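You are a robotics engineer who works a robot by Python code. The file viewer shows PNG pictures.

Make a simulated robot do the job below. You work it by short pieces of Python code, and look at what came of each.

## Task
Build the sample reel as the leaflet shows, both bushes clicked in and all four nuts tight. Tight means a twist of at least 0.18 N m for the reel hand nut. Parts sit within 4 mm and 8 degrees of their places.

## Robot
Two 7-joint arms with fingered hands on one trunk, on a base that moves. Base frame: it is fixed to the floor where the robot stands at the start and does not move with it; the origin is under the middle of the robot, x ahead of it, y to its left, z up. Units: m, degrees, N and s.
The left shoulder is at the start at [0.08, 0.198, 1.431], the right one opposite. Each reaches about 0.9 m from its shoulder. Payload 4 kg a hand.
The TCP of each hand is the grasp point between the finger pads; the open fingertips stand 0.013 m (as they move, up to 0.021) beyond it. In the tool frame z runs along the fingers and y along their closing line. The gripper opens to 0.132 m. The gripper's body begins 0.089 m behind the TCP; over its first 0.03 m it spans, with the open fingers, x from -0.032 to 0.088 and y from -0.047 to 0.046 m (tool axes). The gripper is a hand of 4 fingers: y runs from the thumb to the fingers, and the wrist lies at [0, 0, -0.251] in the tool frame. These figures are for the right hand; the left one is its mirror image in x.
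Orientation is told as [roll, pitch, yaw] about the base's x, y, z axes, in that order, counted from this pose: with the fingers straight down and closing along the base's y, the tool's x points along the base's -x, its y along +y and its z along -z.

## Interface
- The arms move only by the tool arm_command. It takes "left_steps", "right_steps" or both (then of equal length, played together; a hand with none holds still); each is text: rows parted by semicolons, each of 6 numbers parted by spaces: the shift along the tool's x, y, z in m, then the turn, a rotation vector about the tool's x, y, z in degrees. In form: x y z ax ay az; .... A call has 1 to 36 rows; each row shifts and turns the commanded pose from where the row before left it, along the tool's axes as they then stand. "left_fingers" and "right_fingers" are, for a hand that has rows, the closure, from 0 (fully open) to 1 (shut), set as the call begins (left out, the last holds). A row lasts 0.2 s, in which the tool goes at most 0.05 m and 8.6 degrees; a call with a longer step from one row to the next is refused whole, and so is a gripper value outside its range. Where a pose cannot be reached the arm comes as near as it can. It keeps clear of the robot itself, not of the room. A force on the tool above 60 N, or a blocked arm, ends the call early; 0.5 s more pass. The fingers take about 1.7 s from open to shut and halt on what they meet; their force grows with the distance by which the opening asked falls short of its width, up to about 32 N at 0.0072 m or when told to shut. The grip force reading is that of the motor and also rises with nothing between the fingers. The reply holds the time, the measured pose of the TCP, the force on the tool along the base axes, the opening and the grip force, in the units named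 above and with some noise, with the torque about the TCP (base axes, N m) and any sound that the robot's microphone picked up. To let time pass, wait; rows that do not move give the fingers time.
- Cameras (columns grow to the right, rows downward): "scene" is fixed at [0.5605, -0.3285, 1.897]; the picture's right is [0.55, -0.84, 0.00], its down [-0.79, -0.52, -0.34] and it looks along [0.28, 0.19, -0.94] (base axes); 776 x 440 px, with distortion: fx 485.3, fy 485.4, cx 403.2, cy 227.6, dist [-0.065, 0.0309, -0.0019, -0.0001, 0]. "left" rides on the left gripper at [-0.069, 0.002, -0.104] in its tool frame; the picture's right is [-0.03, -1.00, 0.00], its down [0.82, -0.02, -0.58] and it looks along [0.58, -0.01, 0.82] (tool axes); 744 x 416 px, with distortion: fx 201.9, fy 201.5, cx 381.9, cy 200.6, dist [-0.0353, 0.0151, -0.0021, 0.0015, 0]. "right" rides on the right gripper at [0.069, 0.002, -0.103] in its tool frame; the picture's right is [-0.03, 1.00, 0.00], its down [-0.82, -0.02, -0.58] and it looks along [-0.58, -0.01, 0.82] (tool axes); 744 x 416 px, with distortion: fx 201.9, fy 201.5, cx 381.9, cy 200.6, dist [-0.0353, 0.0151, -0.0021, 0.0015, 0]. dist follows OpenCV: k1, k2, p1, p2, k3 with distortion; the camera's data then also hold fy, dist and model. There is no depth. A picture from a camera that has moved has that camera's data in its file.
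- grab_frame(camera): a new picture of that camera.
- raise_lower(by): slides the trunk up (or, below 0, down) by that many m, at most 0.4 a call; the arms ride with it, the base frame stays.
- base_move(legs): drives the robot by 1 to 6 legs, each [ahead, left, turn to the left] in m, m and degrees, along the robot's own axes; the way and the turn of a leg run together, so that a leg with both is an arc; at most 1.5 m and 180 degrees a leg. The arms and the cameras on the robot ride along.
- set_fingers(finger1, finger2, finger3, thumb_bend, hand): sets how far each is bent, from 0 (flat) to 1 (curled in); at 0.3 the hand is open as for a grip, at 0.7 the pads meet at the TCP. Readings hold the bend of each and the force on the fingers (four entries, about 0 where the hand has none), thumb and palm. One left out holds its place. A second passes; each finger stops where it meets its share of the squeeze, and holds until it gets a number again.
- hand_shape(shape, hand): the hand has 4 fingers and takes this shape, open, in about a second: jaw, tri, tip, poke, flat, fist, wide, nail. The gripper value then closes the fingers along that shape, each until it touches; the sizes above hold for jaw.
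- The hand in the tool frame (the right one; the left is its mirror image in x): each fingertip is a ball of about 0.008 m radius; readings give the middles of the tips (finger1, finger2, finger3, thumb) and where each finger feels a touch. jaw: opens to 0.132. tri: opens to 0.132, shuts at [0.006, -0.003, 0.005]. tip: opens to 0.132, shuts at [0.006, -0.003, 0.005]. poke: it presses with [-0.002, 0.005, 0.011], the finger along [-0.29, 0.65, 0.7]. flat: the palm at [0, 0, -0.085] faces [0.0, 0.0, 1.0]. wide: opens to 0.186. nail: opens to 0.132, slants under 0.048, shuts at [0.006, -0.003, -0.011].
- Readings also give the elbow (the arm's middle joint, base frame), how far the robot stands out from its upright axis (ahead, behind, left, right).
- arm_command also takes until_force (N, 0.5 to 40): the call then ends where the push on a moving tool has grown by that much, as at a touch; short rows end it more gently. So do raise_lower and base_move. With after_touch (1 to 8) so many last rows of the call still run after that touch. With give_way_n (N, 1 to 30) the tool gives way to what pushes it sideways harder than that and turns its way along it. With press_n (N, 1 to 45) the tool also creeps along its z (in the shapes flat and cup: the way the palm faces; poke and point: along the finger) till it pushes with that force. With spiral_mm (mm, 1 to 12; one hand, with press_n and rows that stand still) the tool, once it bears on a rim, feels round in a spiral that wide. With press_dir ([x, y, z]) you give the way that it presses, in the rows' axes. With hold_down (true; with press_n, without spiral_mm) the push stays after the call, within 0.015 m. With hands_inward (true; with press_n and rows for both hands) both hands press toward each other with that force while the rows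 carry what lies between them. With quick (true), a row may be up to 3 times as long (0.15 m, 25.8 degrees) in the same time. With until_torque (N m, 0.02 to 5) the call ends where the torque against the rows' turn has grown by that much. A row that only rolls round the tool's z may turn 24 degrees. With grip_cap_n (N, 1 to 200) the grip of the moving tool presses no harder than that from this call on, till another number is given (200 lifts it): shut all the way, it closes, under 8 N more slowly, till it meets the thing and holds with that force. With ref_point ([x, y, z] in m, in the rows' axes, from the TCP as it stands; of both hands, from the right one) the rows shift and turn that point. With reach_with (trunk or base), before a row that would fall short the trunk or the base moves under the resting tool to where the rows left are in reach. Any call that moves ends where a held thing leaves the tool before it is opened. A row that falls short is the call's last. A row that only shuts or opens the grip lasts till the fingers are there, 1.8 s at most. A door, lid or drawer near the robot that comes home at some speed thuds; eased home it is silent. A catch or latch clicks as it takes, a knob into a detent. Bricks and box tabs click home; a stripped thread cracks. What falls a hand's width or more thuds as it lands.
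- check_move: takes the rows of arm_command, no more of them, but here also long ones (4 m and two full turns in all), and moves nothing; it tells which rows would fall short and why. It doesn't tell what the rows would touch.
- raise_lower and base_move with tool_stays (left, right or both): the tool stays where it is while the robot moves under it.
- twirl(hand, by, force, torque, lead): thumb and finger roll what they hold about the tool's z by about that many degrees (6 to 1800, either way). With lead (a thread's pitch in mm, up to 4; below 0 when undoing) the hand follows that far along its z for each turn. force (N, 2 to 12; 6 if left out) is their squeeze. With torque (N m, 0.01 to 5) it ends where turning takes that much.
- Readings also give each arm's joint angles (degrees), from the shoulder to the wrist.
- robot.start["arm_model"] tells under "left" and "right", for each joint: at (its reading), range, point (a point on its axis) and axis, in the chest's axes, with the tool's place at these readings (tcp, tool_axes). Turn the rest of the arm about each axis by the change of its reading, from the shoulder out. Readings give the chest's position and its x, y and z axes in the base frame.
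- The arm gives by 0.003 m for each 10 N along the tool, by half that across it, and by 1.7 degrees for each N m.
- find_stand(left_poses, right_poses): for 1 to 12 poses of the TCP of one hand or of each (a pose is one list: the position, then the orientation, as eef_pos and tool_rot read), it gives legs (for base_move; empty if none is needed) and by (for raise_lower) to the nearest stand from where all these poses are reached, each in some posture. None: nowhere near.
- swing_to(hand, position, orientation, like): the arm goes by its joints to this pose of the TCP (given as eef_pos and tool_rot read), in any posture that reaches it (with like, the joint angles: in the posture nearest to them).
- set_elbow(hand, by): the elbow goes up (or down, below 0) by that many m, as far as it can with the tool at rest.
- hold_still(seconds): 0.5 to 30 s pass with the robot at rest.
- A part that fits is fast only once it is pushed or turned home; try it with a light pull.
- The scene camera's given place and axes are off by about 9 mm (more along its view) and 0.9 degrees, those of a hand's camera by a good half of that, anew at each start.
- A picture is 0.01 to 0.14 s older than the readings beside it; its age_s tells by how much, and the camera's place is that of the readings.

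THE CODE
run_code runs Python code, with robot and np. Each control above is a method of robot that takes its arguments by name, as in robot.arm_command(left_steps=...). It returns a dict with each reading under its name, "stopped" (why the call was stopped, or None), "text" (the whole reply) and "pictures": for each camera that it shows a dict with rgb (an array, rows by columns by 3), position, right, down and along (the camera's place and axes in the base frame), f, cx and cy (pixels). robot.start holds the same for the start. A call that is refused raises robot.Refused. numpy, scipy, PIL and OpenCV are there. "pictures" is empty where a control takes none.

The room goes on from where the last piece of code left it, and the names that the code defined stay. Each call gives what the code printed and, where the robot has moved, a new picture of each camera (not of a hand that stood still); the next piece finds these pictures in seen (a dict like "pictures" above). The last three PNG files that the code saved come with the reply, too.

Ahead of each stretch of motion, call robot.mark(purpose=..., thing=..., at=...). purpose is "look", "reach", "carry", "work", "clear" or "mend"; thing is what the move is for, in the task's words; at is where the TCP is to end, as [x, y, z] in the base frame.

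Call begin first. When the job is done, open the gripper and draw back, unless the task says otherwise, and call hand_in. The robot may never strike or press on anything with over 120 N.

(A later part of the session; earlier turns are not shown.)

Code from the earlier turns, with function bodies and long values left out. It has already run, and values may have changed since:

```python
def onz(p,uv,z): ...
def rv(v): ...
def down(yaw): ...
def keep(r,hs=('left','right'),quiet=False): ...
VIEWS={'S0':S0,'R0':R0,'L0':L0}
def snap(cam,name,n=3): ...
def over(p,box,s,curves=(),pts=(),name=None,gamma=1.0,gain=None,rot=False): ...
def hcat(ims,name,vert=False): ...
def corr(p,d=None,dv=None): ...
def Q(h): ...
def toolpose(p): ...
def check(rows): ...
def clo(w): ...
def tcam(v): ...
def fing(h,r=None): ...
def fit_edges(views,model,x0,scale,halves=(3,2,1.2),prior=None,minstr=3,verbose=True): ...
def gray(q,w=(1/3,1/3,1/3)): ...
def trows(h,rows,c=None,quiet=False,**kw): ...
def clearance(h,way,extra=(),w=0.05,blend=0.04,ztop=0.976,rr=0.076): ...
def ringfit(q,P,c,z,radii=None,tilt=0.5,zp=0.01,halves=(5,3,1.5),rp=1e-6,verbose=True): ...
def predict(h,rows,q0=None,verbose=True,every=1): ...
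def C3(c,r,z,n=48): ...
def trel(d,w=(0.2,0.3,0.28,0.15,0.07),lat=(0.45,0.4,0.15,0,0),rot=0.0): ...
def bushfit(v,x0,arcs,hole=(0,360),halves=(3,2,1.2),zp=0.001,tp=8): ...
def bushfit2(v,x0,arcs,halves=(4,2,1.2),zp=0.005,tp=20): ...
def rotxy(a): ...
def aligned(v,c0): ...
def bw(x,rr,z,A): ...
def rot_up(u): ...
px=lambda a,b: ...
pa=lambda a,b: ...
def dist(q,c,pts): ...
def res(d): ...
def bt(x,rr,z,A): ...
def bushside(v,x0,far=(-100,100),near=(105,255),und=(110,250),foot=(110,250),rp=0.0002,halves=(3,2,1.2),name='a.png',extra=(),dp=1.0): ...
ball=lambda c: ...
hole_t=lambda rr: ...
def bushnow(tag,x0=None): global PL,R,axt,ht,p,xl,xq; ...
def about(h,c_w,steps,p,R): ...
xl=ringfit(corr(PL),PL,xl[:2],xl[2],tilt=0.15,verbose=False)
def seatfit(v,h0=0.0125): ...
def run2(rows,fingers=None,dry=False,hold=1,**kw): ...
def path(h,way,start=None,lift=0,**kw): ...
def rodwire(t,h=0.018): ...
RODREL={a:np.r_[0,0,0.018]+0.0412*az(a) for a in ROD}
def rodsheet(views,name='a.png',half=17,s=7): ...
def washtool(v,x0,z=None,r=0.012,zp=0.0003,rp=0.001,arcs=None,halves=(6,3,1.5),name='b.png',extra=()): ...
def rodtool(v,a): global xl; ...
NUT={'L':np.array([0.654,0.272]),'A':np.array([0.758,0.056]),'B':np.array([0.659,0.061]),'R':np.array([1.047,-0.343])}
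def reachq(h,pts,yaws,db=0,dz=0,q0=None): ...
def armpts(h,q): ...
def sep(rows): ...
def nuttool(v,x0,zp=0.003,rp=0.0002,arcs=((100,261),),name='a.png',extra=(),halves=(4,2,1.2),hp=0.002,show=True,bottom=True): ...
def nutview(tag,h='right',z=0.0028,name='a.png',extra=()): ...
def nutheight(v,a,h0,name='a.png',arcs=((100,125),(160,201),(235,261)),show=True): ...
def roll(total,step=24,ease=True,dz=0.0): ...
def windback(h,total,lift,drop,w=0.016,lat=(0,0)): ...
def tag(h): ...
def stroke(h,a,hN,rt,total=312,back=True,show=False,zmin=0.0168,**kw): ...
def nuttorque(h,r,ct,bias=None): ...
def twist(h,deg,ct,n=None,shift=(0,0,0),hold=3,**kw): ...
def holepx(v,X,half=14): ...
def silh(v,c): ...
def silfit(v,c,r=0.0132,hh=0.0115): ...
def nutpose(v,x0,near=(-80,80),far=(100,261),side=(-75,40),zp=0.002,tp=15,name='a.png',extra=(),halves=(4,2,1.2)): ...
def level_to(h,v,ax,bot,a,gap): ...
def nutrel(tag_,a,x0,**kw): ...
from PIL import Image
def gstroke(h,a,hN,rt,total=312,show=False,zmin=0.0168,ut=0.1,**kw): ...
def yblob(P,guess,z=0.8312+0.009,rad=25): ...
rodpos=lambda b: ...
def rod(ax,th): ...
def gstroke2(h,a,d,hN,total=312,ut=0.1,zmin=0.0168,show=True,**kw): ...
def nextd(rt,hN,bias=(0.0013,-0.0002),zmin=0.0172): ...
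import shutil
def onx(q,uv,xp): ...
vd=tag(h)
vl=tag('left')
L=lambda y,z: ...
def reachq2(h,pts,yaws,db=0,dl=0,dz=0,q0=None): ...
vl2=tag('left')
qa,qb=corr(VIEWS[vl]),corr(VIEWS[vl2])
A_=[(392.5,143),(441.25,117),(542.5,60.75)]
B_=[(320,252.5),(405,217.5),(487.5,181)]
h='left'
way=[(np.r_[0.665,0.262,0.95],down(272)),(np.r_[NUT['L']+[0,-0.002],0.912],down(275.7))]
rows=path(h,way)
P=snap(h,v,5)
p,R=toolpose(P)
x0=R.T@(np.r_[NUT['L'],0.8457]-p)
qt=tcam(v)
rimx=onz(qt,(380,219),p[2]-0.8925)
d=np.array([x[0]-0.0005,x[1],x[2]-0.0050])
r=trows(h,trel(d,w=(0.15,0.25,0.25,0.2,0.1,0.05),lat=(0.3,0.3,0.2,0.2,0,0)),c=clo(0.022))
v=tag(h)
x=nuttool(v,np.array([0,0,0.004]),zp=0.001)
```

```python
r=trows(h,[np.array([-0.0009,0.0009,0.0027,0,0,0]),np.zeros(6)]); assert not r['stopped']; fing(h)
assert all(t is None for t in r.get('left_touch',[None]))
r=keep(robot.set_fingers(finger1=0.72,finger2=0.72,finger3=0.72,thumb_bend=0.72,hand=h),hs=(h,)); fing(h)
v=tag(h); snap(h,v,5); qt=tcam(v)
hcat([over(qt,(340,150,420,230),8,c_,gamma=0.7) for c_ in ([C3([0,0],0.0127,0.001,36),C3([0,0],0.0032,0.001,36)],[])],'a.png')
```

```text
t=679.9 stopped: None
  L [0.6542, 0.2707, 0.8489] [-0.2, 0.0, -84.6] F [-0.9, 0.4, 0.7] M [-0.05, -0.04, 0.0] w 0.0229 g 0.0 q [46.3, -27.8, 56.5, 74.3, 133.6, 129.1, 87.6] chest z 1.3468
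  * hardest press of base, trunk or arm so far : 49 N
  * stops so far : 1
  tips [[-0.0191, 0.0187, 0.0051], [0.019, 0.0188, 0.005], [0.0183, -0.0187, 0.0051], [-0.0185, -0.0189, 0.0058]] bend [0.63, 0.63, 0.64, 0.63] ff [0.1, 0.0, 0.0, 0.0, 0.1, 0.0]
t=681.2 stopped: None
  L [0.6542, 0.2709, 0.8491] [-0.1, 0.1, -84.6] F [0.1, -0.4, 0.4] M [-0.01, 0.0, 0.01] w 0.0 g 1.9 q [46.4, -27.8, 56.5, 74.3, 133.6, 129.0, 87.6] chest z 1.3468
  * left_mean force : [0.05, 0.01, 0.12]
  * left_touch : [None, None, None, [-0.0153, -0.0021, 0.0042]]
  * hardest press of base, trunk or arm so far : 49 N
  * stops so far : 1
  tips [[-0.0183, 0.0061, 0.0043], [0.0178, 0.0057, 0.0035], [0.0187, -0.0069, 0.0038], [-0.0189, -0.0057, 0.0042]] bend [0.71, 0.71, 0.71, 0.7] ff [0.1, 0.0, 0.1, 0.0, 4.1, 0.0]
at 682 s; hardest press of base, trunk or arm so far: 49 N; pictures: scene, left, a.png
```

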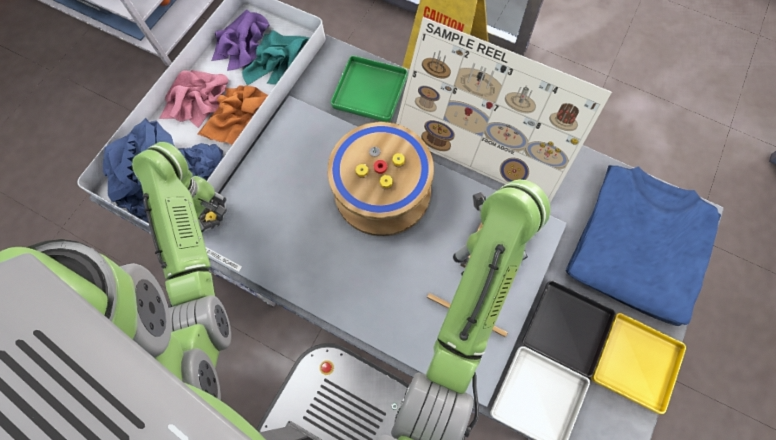

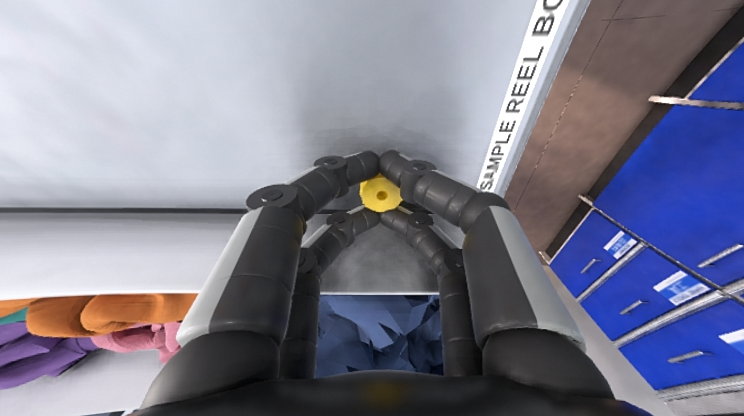

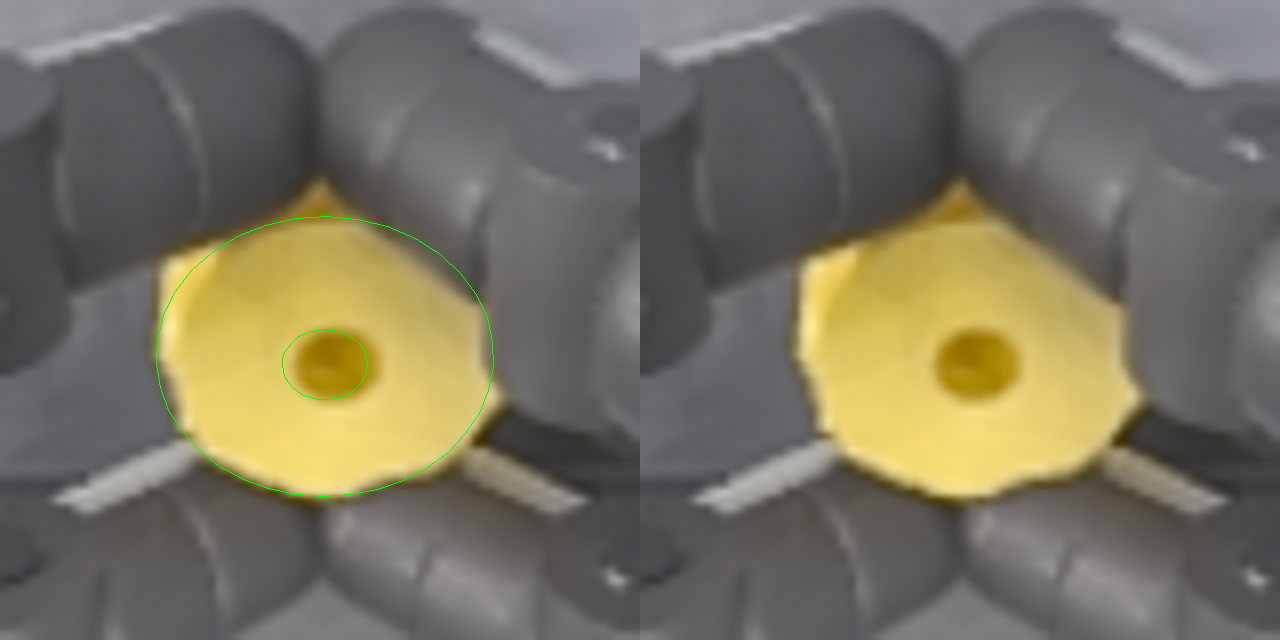

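```python
robot.mark(purpose='carry',thing='hand nut',at=[0.960,0.008,0.975])
v0=v
r=trows(h,[np.array([0,0,-0.008,0,0,0]),np.array([-0.002,0,-0.008,0,0,0]),np.array([-0.004,0,-0.008,0,0,0])]); print(r['stopped']); fing(h)
v=tag(h); snap(h,v,5); qt=tcam(v)
x,ax=nutpose(v,[0,-0.0009,0.001,-5,0],near=(-10,80),side=(40,90),far=(100,261),name='b.png'); print(x.round(4))
```

```text
t=682.6 stopped: None
  L [0.6552, 0.2662, 0.8735] [-0.1, 0.2, -84.6] F [0.5, 1.1, -0.5] M [-0.02, 0.02, 0.0] w 0.0 g 0.0 q [45.5, -30.3, 61.0, 75.5, 129.9, 134.5, 84.8] chest z 1.3468
  * hardest press of base, trunk or arm so far : 49 N
  * stops so far : 1
None
  tips [[-0.0183, 0.0061, 0.0043], [0.018, 0.0068, 0.0042], [0.0187, -0.0069, 0.0038], [-0.0189, -0.0057, 0.0042]] bend [0.71, 0.71, 0.71, 0.71] ff [0.0, 0.0, 0.0, 0.1, 0.0, 0.2]
fit [-0.0031 -0.0006 -0.0034 -1.4073 -0.0802  0.0119  0.0131  0.0113] n 83 med px 0.13
axis [-0.001  0.025  1.   ] bottom [-0.0031 -0.0002  0.0111]
[-0.0031 -0.0006 -0.0034 -1.4073 -0.0802  0.0119  0.0131  0.0113]
at 683 s; hardest press of base, trunk or arm so far: 49 N; pictures: scene, left, b.png
```

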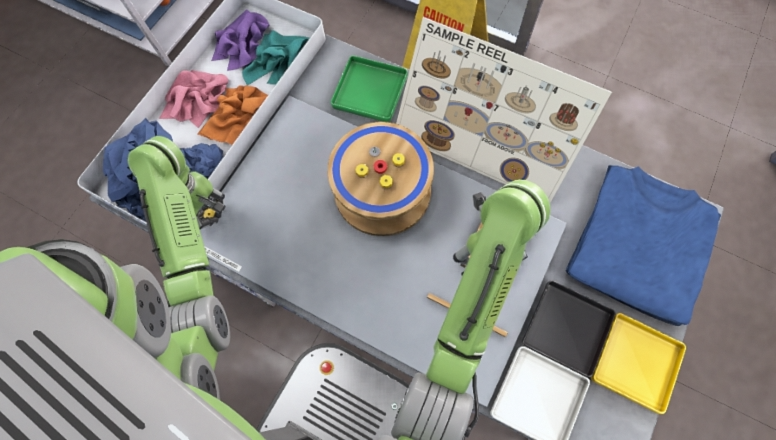

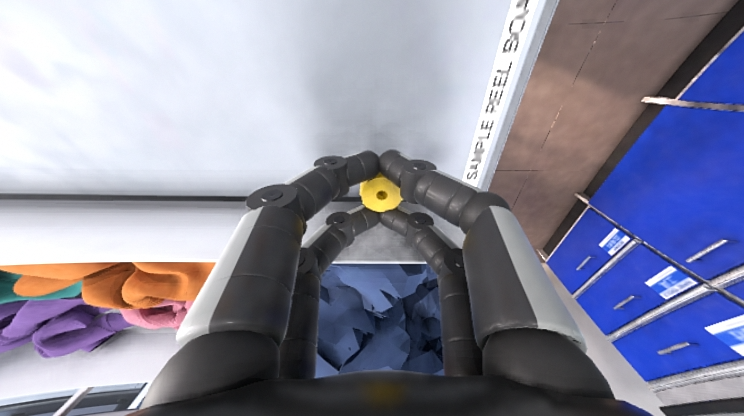

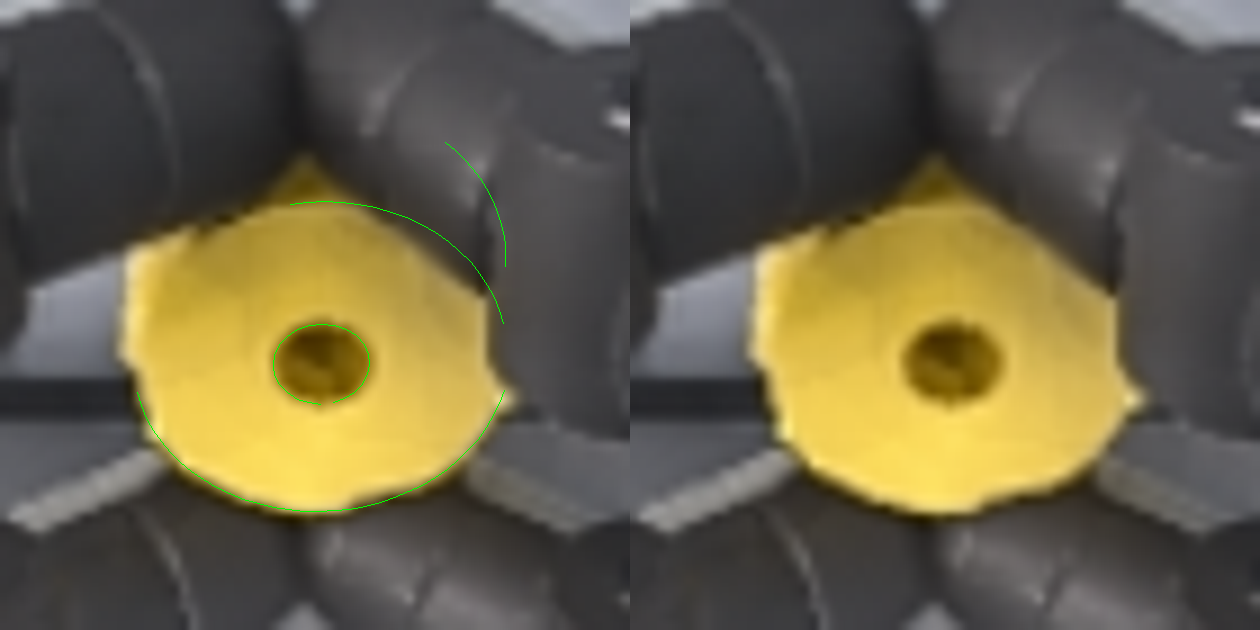

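```python
def rodfit(v,keys,show=True,box=None,name='a.png'):
    """rod tip centres from the holes' rims of the seated nuts"""
    P=VIEWS[v]; q=corr(P); x=ringfit(q,P,xl[:2],xl[2],tilt=0.15,verbose=False); out={}
    for b in keys:
        c0=x[:3]+RODREL[b]-[0,0,0.0013]
        y=fit_edges([(q,gray(P,(0.6,0.4,-1)))],lambda y,vi:[(C3(y,0.0032,c0[2],24),0)],c0[:2],[.001]*2,halves=(4,2,1.2),minstr=2,verbose=False)
        d=y[:2]-x[:2]; out[b]=y; print(b,'r %.1f az %.1f (model %.1f)'%(np.hypot(*d)*1e3,np.degrees(np.arctan2(d[1],d[0]))%360,np.degrees(np.arctan2(RODREL[b][1],RODREL[b][0]))%360))
    if show: over(q,box,4,[C3(y,0.0032,x[2]+0.0174,24) for y in out.values()]+[C3(x[:3],0.0144,x[2]+0.0098,32)],name=name)
    return x,out
x_,o_=rodfit(vd,(140.8,320.8,230.8),box=(260,20,550,200))
print(x_[:3],RODREL)
```

```text
140.8 r 40.8 az 141.8 (model 139.3)
320.8 r 41.5 az 321.1 (model 319.9)
230.8 r 41.4 az 232.0 (model 229.3)
[ 0.9335 -0.0243  0.9543] {50.8: array([0.0267, 0.0317, 0.0187]), 140.8: array([-0.0314,  0.027 ,  0.0187]), 230.8: array([-0.0267, -0.0311,  0.0187]), 320.8: array([ 0.0314, -0.0264,  0.0187])}
at 683 s; hardest press of base, trunk or arm so far: 49 N; pictures: a.png
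```

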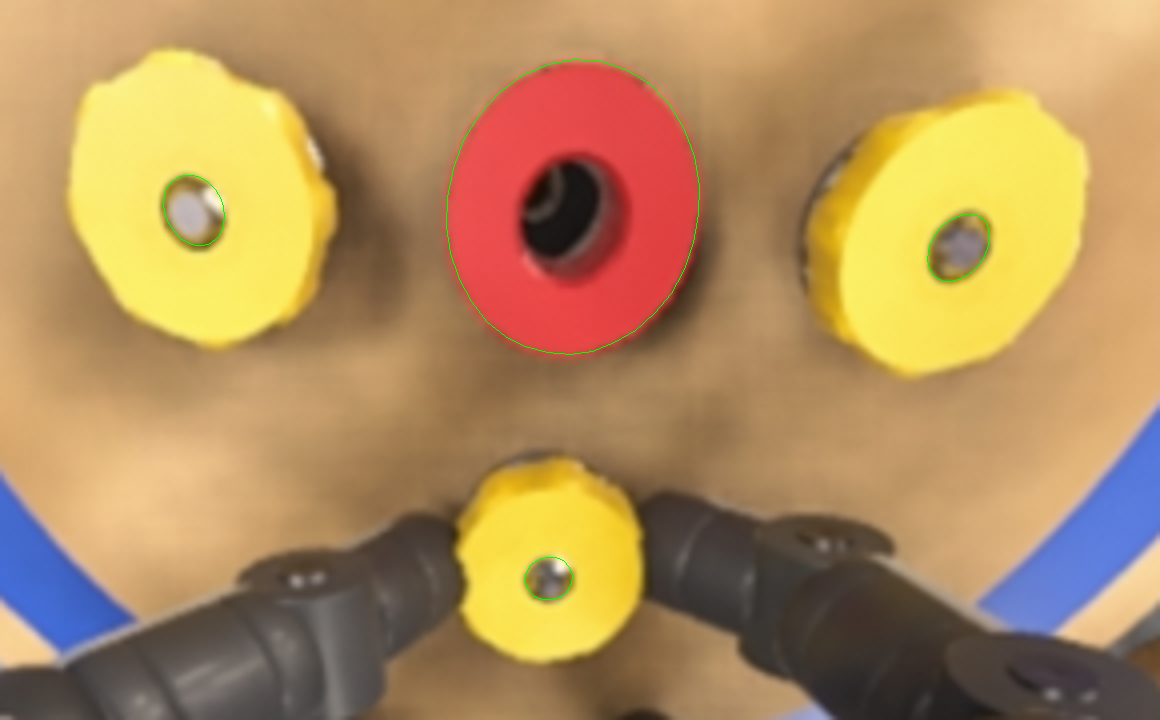

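```python
for b in RODREL: RODREL[b]=rv([0,0,1.9])@RODREL[b]
xl=np.r_[0.9335,-0.0243,0.9545,xl[3:]] if len(xl)>3 else np.array([0.9335,-0.0243,0.9545]); RC=np.array([0.9335,-0.0243])
a=50.8; tgt=np.r_[RC+RODREL[a][:2],0.998]
way=[(np.r_[0.68,0.235,0.93],down(277)),(np.r_[0.80,0.145,1.005],down(288)),(np.r_[0.94,0.024,1.018],down(299)),(tgt,down(301))]
rows=path(h,way); print(len(rows),clearance(h,way,rr=0.117,ztop=0.956,w=0.0),clearance(h,way,w=0.0),sep({h:rows}),predict(h,rows,verbose=False))
print(check({h:rows+[np.array([0,0,0.025,0,0,0])]+roll(312)}))
r=run2({h:rows}); print(r['stopped'])
v=tag(h); P=snap(h,v,5); rt,xr=rodtool(v,a); print('rod tip in tool',rt.round(4),xr)
q=corr(P); cs=[C3(xr[:3]+RODREL[b],0.002,(xr[:3]+RODREL[b])[2],16) for b in RODREL]+[C3(xr[:3],0.0144,xr[2]+0.0098,32)]
over(q,(300,50,540,240),5,cs,name='a.png')
```

```text
14 (np.float64(0.029), np.float64(0.8615)) (np.float64(0.009), np.float64(0.8615)) ('hand-hand, arm axes, hand-arm axis', array([0.158, 0.329, 0.233])) (array([-0.001,  0.102,  0.332]), array([ -4.8538,  20.7011,  44.1502,  50.9826, 112.7223, 156.2333, 143.4388]))
every row is in reach
t=686.5 stopped: None
  L [0.9622, 0.0103, 0.9959] [-0.4, -0.1, -59.0] F [0.2, 0.3, 0.4] M [0.01, 0.01, 0.03] w 0.0 g 0.0 q [-4.5, 19.9, 46.6, 47.6, 116.8, 151.8, 147.3] chest z 1.3499
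  * hardest press of base, trunk or arm so far : 49 N
  * stops so far : 1
None
rod tip in tool [ 0.0014 -0.0019  0.0244] [ 0.9334 -0.0229  0.9517 -0.416  -0.0675  0.0883  0.1041]
at 687 s; hardest press of base, trunk or arm so far: 49 N; pictures: scene, left, a.png
```

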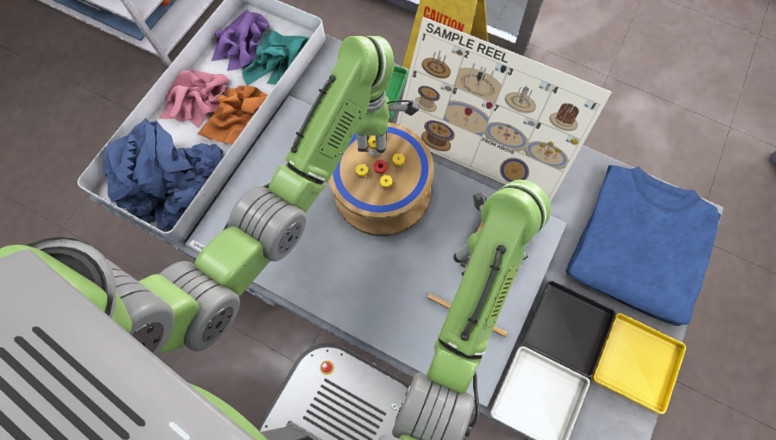

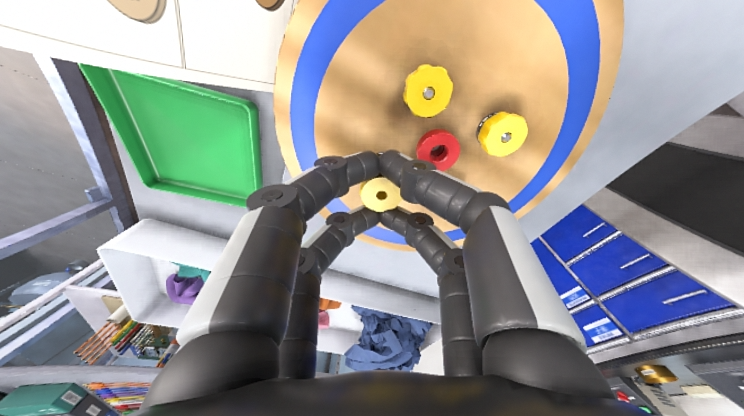

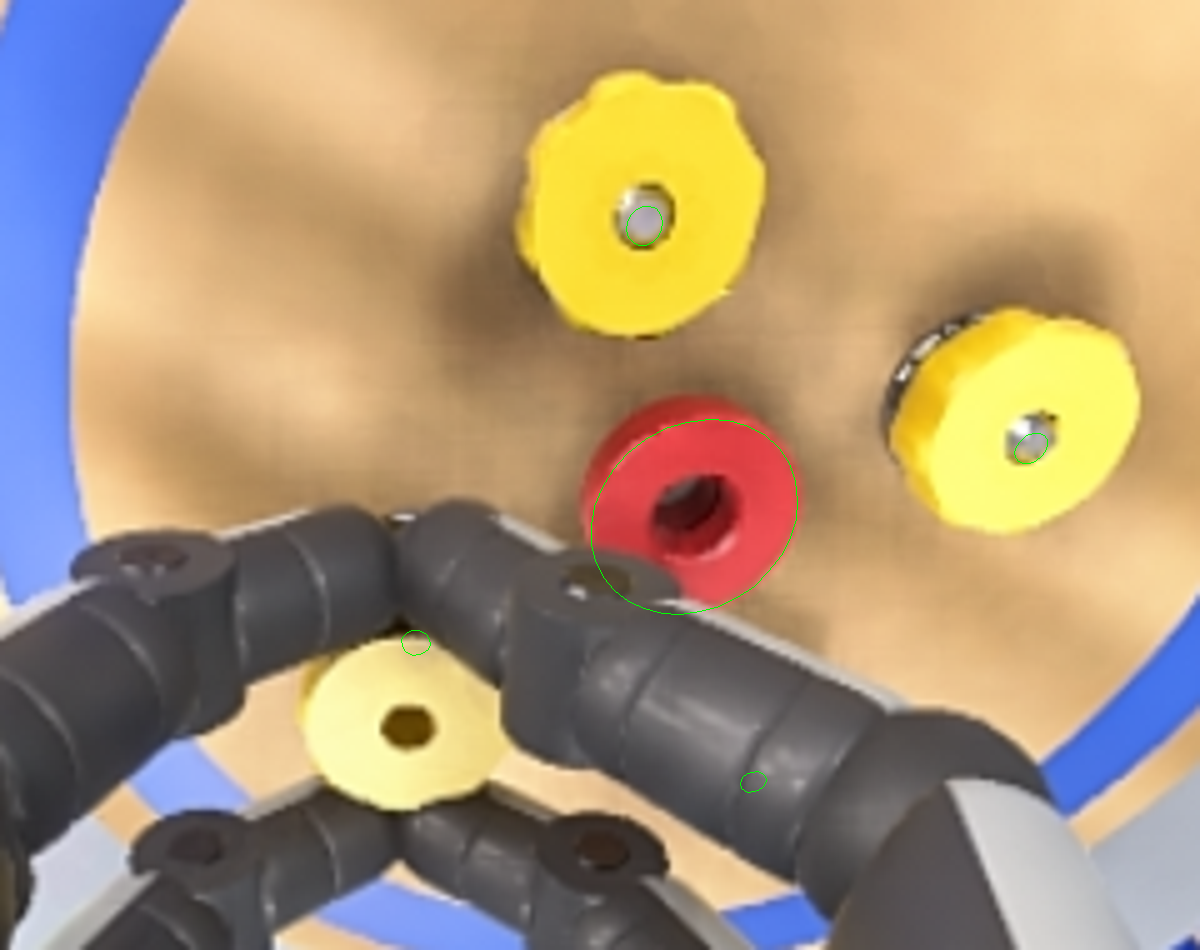

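```python
d=np.array([rt[0]-0.0006,rt[1]-0.0004,rt[2]-0.0172])
r=trows(h,[np.r_[d[0]*p_,d[1]*p_,d[2]*q_,0,0,0] for p_,q_ in ((0.6,0.35),(0.4,0.4),(0,0.25),(0,0))]); assert not r['stopped']
v=tag(h); P=snap(h,v,5); rt,xr=rodtool(v,a); print('rod tip in tool',rt.round(4),xr)
x_,o_=rodfit(v,(320.8,230.8),box=(300,50,560,240))
p,R=toolpose(P); c_=[o_[b]-x_[:2]-RODREL[b][:2] for b in o_]; print('residuals in tool',[ (R.T@np.r_[c,0]*1e3).round(1) for c in c_])
```

```text
t=687.7 stopped: None
  L [0.9577, 0.0089, 0.9888] [-0.4, 0.0, -59.0] F [-0.6, 0.4, 0.1] M [-0.05, -0.01, -0.01] w 0.0 g 0.0 q [-4.6, 19.0, 45.9, 48.9, 117.4, 151.1, 148.1] chest z 1.3499
  * hardest press of base, trunk or arm so far : 49 N
  * stops so far : 1
rod tip in tool [0.0005 0.0013 0.0174] [ 0.9319 -0.0237  0.9522 -0.3328  0.0131  0.0883  0.1041]
320.8 r 41.9 az 321.4 (model 321.8)
230.8 r 41.3 az 232.4 (model 231.2)
residuals in tool [array([-0.9,  0. , -0. ]), array([-0.9,  0. , -0. ])]
at 688 s; hardest press of base, trunk or arm so far: 49 N; pictures: scene, left, a.png
```

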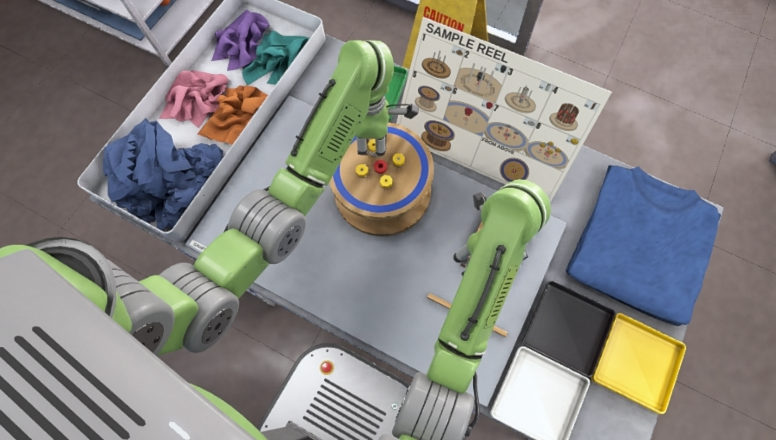

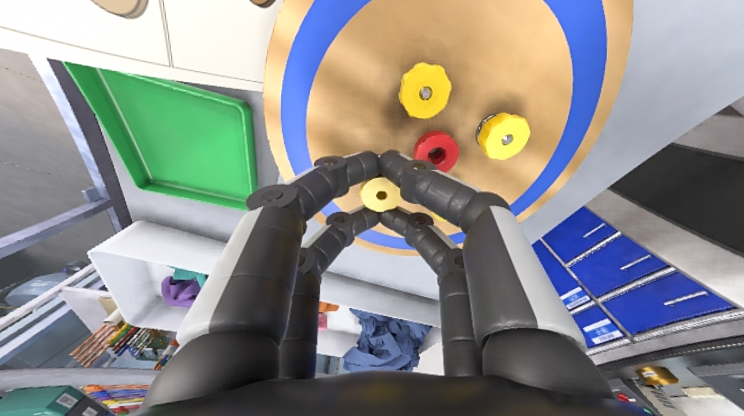

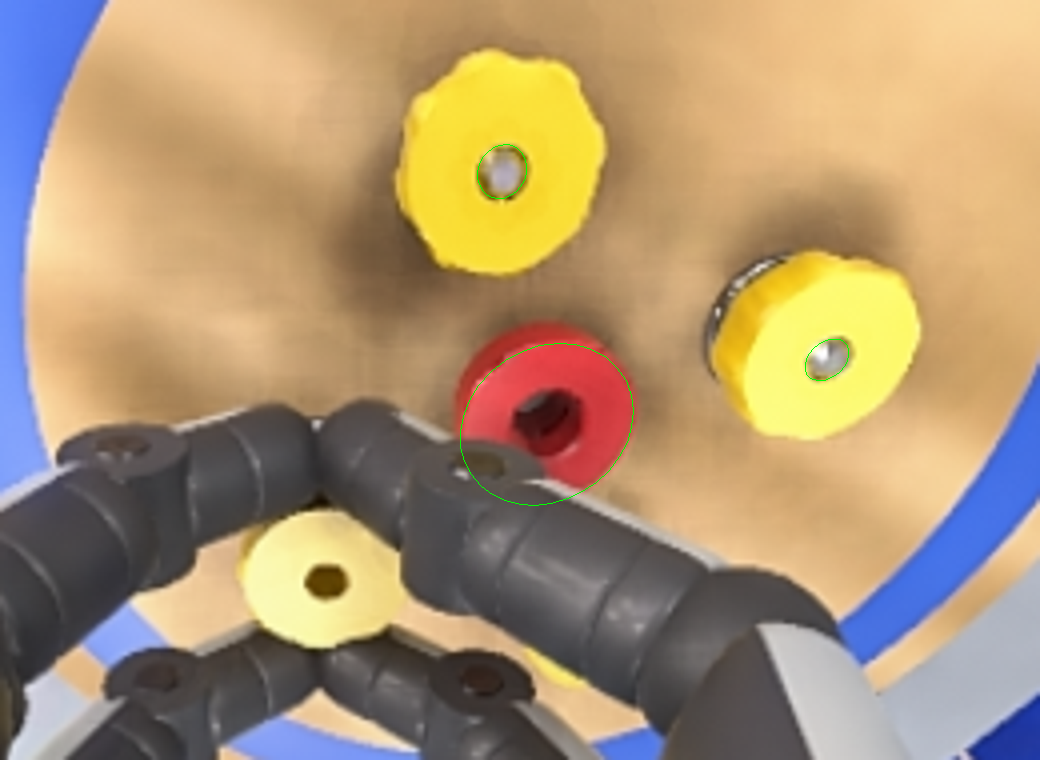

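```python
v0=v
r=trows(h,[np.array([-0.0003,0.0007,0.001,0,0,0])]+[np.array([0,0,0.0023,0,0,0])]*3,until_force=2.5); print(r['stopped'])
v=tag(h); P=snap(h,v,5); rt,xr=rodtool(v,a); print('rod tip in tool',rt.round(4))
ims=[Image.fromarray(VIEWS[k]['rgb'].astype(np.uint8)).crop((340,155,425,230)).resize((630,556),Image.BICUBIC) for k in (v0,v)]
hcat(ims,'a.png')
```

```text
t=688.8 stopped: None
  L [0.9579, 0.0084, 0.9806] [-0.3, 0.1, -58.9] F [-0.2, 0.1, 0.0] M [0.01, 0.01, -0.02] w 0.0 g 0.2 q [-4.6, 19.2, 43.9, 50.1, 118.7, 149.5, 149.4] chest z 1.3499
  * hardest press of base, trunk or arm so far : 49 N
  * stops so far : 1
None
rod tip in tool [0.0007 0.0006 0.0097]
at 689 s; hardest press of base, trunk or arm so far: 49 N; pictures: scene, left, a.png
```

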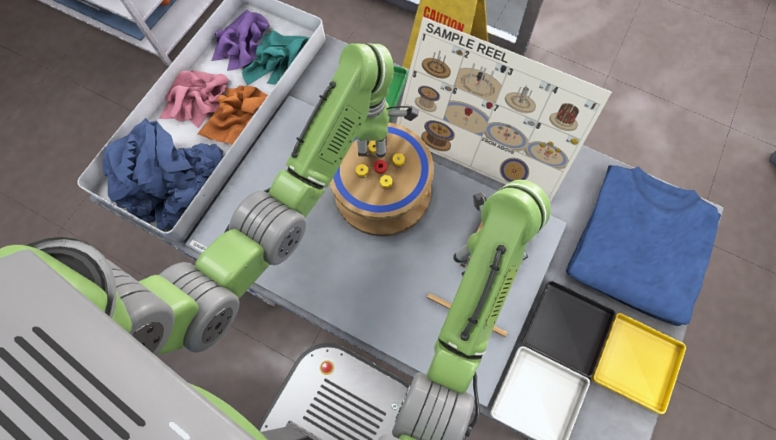

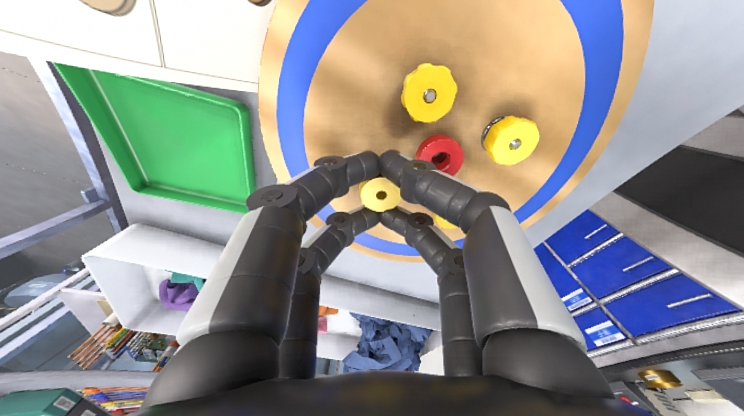

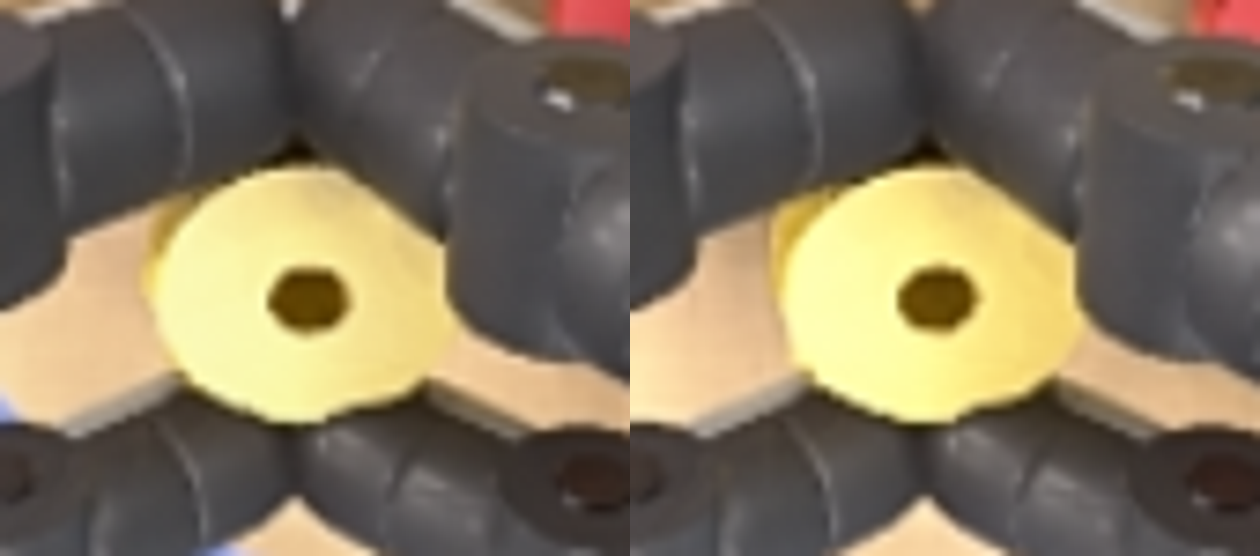

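```python
v0=v
r=trows(h,[np.array([-0.0001,0.0007,0.001,0,0,0])]+[np.array([0,0,0.002,0,0,0])]*3+[np.zeros(6)]*2,until_force=3.5); print(r['stopped'])
v=tag(h); P=snap(h,v,5); rt,xr=rodtool(v,a); print('rod tip in tool',rt.round(4),rt[2]+0.0187)
ims=[Image.fromarray(VIEWS[k]['rgb'].astype(np.uint8)).crop((340,155,425,230)).resize((630,556),Image.BICUBIC) for k in (v0,v)]
hcat(ims,'a.png')
```

```text
t=690.2 stopped: None
  L [0.9589, 0.0088, 0.9752] [-0.4, 0.0, -59.0] F [1.0, -1.5, 1.8] M [-0.03, 0.03, 0.02] w 0.0 g 0.0 q [-4.6, 19.4, 42.5, 50.8, 119.7, 148.4, 150.3] chest z 1.3499
  * left_mean force : [1.02, -1.12, 0.96]
  * hardest press of base, trunk or arm so far : 49 N
  * stops so far : 1
None
rod tip in tool [0.0006 0.0008 0.0033] 0.022028872222662317
at 690 s; hardest press of base, trunk or arm so far: 49 N; pictures: scene, left, a.png
```

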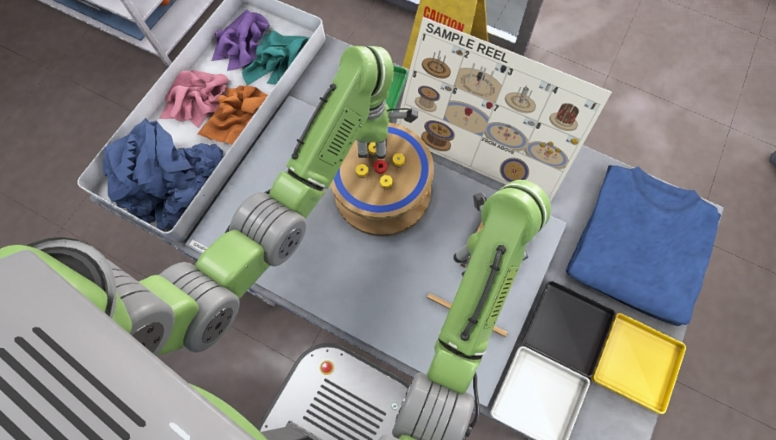

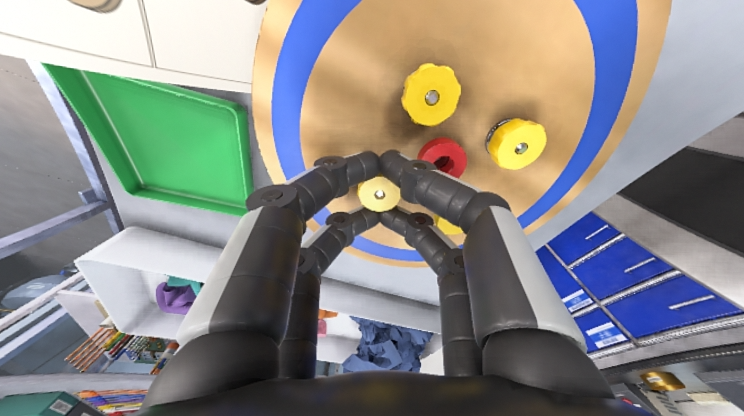

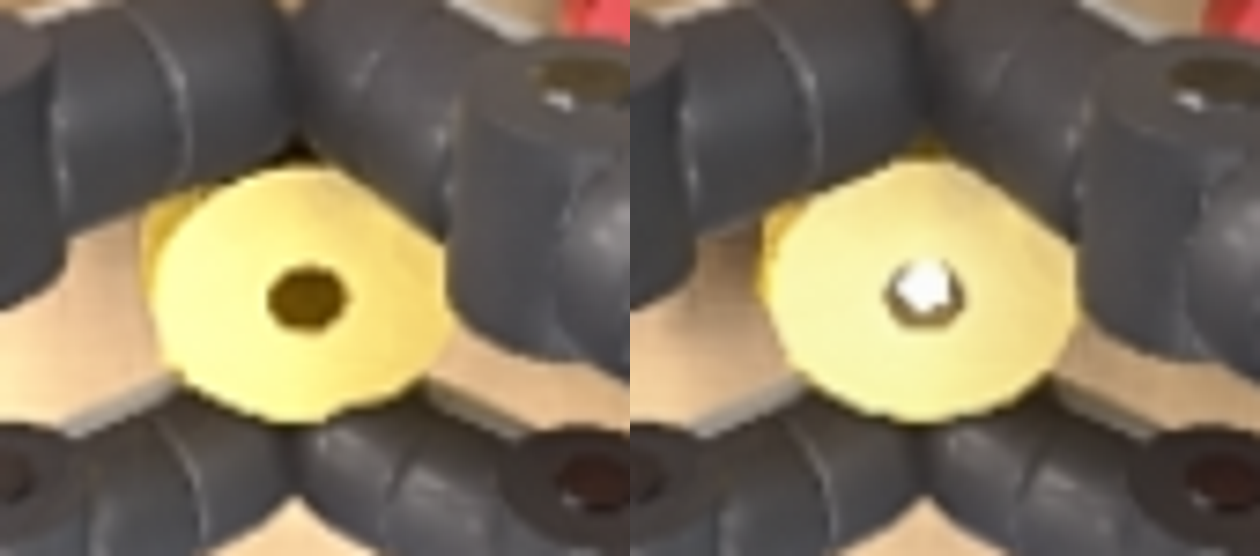

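```python
robot.mark(purpose='work',thing='hand nut',at=[0.959,0.009,0.971])
rt,r=gstroke2(h,a,[-0.0003,0.0002,0.003],0.021,ut=0.14)
```

```text
t 694 fwd None yaw -11.2 turned 312 F [-2.0, -1.4, 0.0] M [0.01, 0.03, 0.0] q [-4.5, 13.7, 71.1, 15.5, 136.4, 125.1, -145.6] None
  tips [[-0.0174, 0.0038, 0.0034], [0.0182, 0.002, 0.0032], [0.0179, -0.0043, 0.0055], [-0.0194, -0.0026, 0.0036]] bend [0.72, 0.73, 0.72, 0.7] ff [0.0, 0.0, 0.1, 0.1, 0.0, 0.0]
end: rod [ 0.0002 -0.     -0.0008] TCP over flange 17.9
nut top 19.3 mm over flange, r 13.1; TCP 20.6 over flange; rod at [0.4 0. ]
at 698 s; hardest press of base, trunk or arm so far: 49 N; pictures: scene, left, a.png
```

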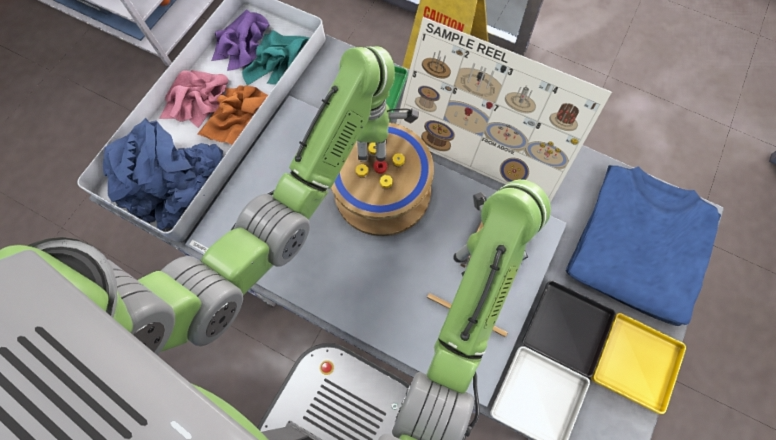

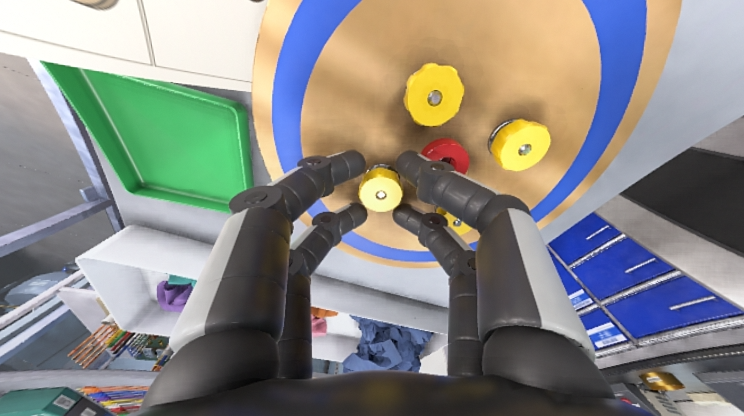

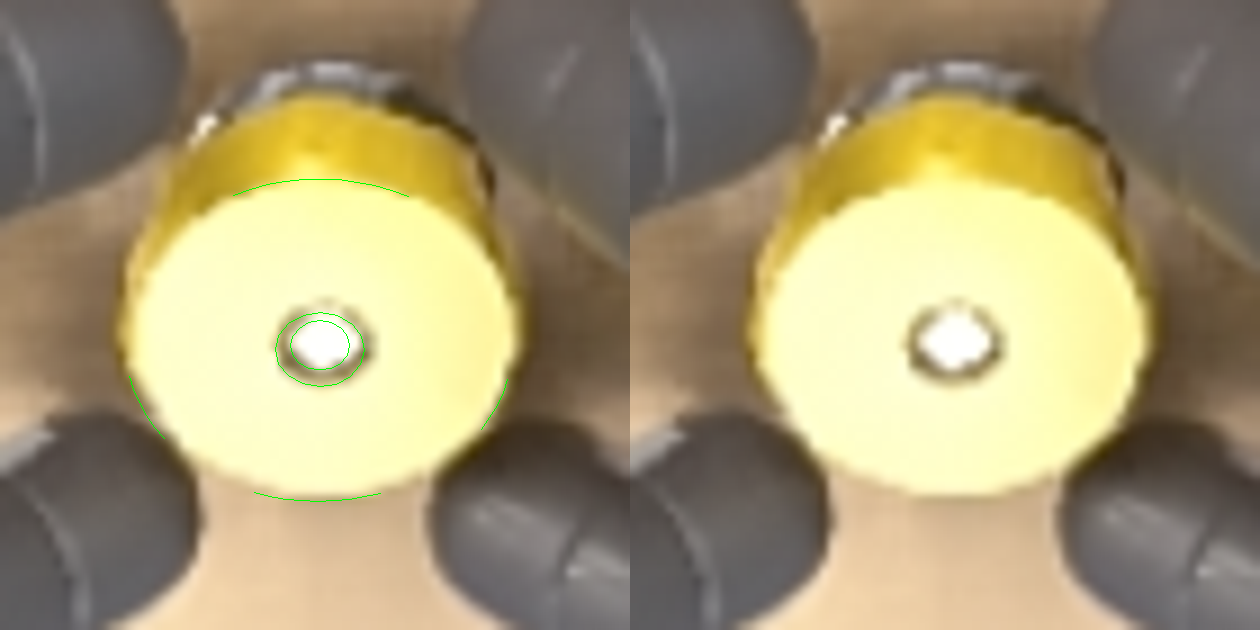

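```python
for i,hN in enumerate((0.0194,0.0186)):
    rt_,r=gstroke2(h,a,nextd(rt,hN,bias=(-0.0006,-0.0003)),hN,ut=0.12,zmin=0.0172)
    if rt_ is None: break
    rt=rt_
    if i==0: shutil.copy('a.png','b.png')
print(rt_)
```

```text
t 702 fwd None yaw -10.8 turned 312 F [1.2, 1.4, -0.4] M [-0.01, -0.02, 0.0] q [-4.6, 12.6, 69.9, 18.6, 135.6, 126.0, -145.6] None
  tips [[-0.017, 0.004, 0.0049], [0.018, 0.0004, 0.003], [0.0176, -0.0052, 0.0053], [-0.019, -0.0018, 0.0047]] bend [0.72, 0.73, 0.71, 0.7] ff [8.4, 0.0, 0.0, 0.0, 5.8, 0.1]
end: rod [ 0.0002 -0.0001 -0.0001] TCP over flange 18.6
nut top 18.8 mm over flange, r 13.1; TCP 20.8 over flange; rod at [2.  0.4]
t 710 fwd None yaw -11.1 turned 312 F [3.3, -1.6, -0.2] M [0.11, -0.05, 0.01] q [-4.7, 13.2, 70.8, 16.4, 136.0, 125.2, -145.4] None
  tips [[-0.0181, 0.0051, 0.005], [0.0183, 0.0017, 0.0024], [0.0177, -0.0053, 0.0038], [-0.0187, -0.0007, 0.0043]] bend [0.71, 0.73, 0.72, 0.7] ff [0.0, 0.0, 0.0, 0.0, 0.0, 0.0]
end: rod [ 0.0001  0.0006 -0.0025] TCP over flange 16.2
nut top 18.3 mm over flange, r 13.1; TCP 18.0 over flange; rod at [0.2 0.5]
[ 0.0002  0.0005 -0.0007]
at 714 s; hardest press of base, trunk or arm so far: 49 N; pictures: scene, b.png, a.png
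```

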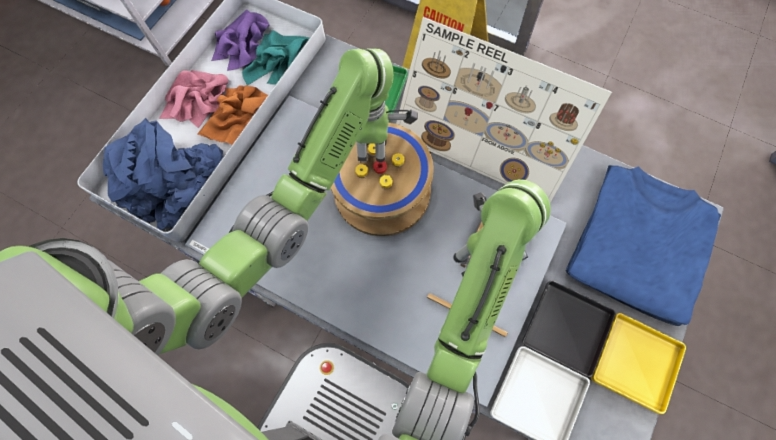

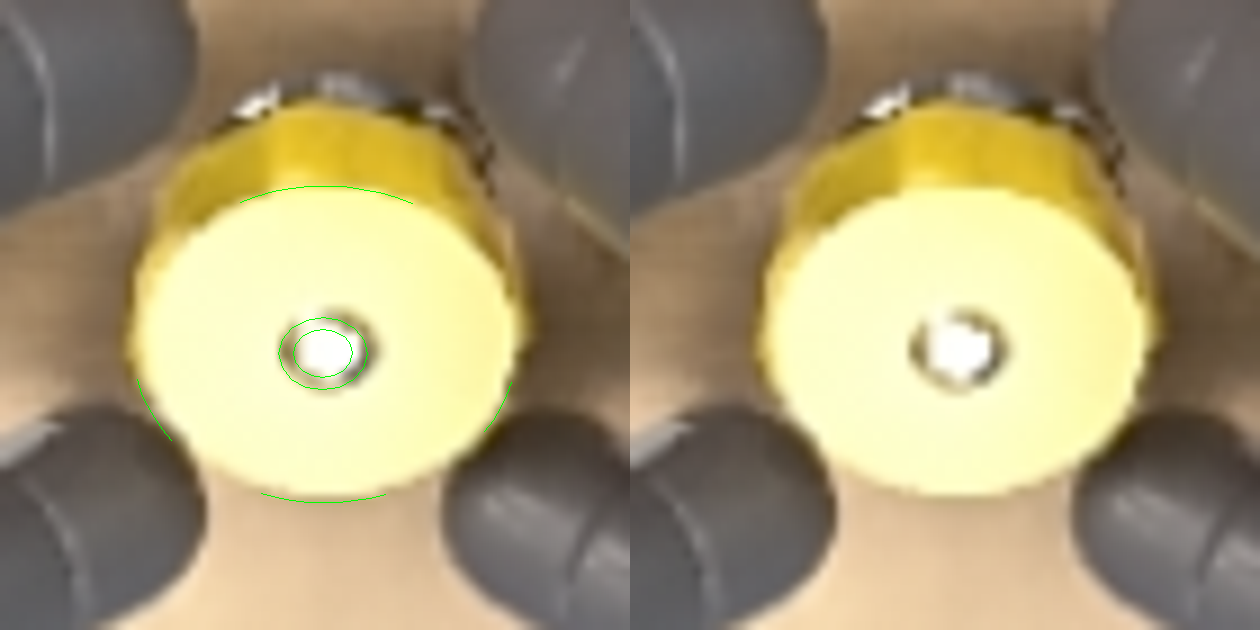

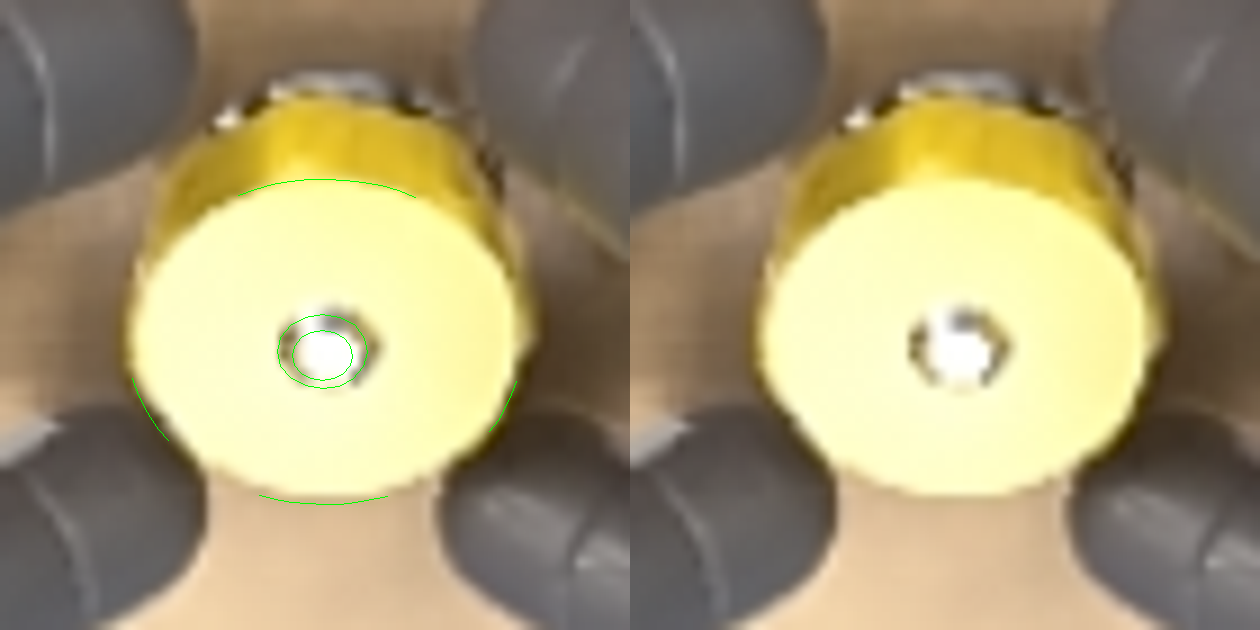

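```python
hN=0.018
rt_,r=gstroke2(h,a,nextd(rt,hN,bias=(-0.0006,-0.0003),zmin=0.018),hN,ut=0.11,zmin=0.0172)
if rt_ is not None: rt=rt_
print(rt_)
```

```text
t 718 fwd None yaw -10.9 turned 312 F [-3.4, 0.0, 1.4] M [0.03, -0.02, 0.14] q [-4.6, 13.4, 70.6, 16.4, 136.1, 125.1, -145.2] None
  tips [[-0.0188, 0.0066, 0.0047], [0.0174, 0.0017, 0.0017], [0.0188, -0.0056, 0.0043], [-0.0192, 0.0, 0.0031]] bend [0.71, 0.73, 0.71, 0.71] ff [0.0, 0.0, 0.2, 0.1, 0.0, 0.1]
None
at 718 s; hardest press of base, trunk or arm so far: 49 N; pictures: scene, left
```

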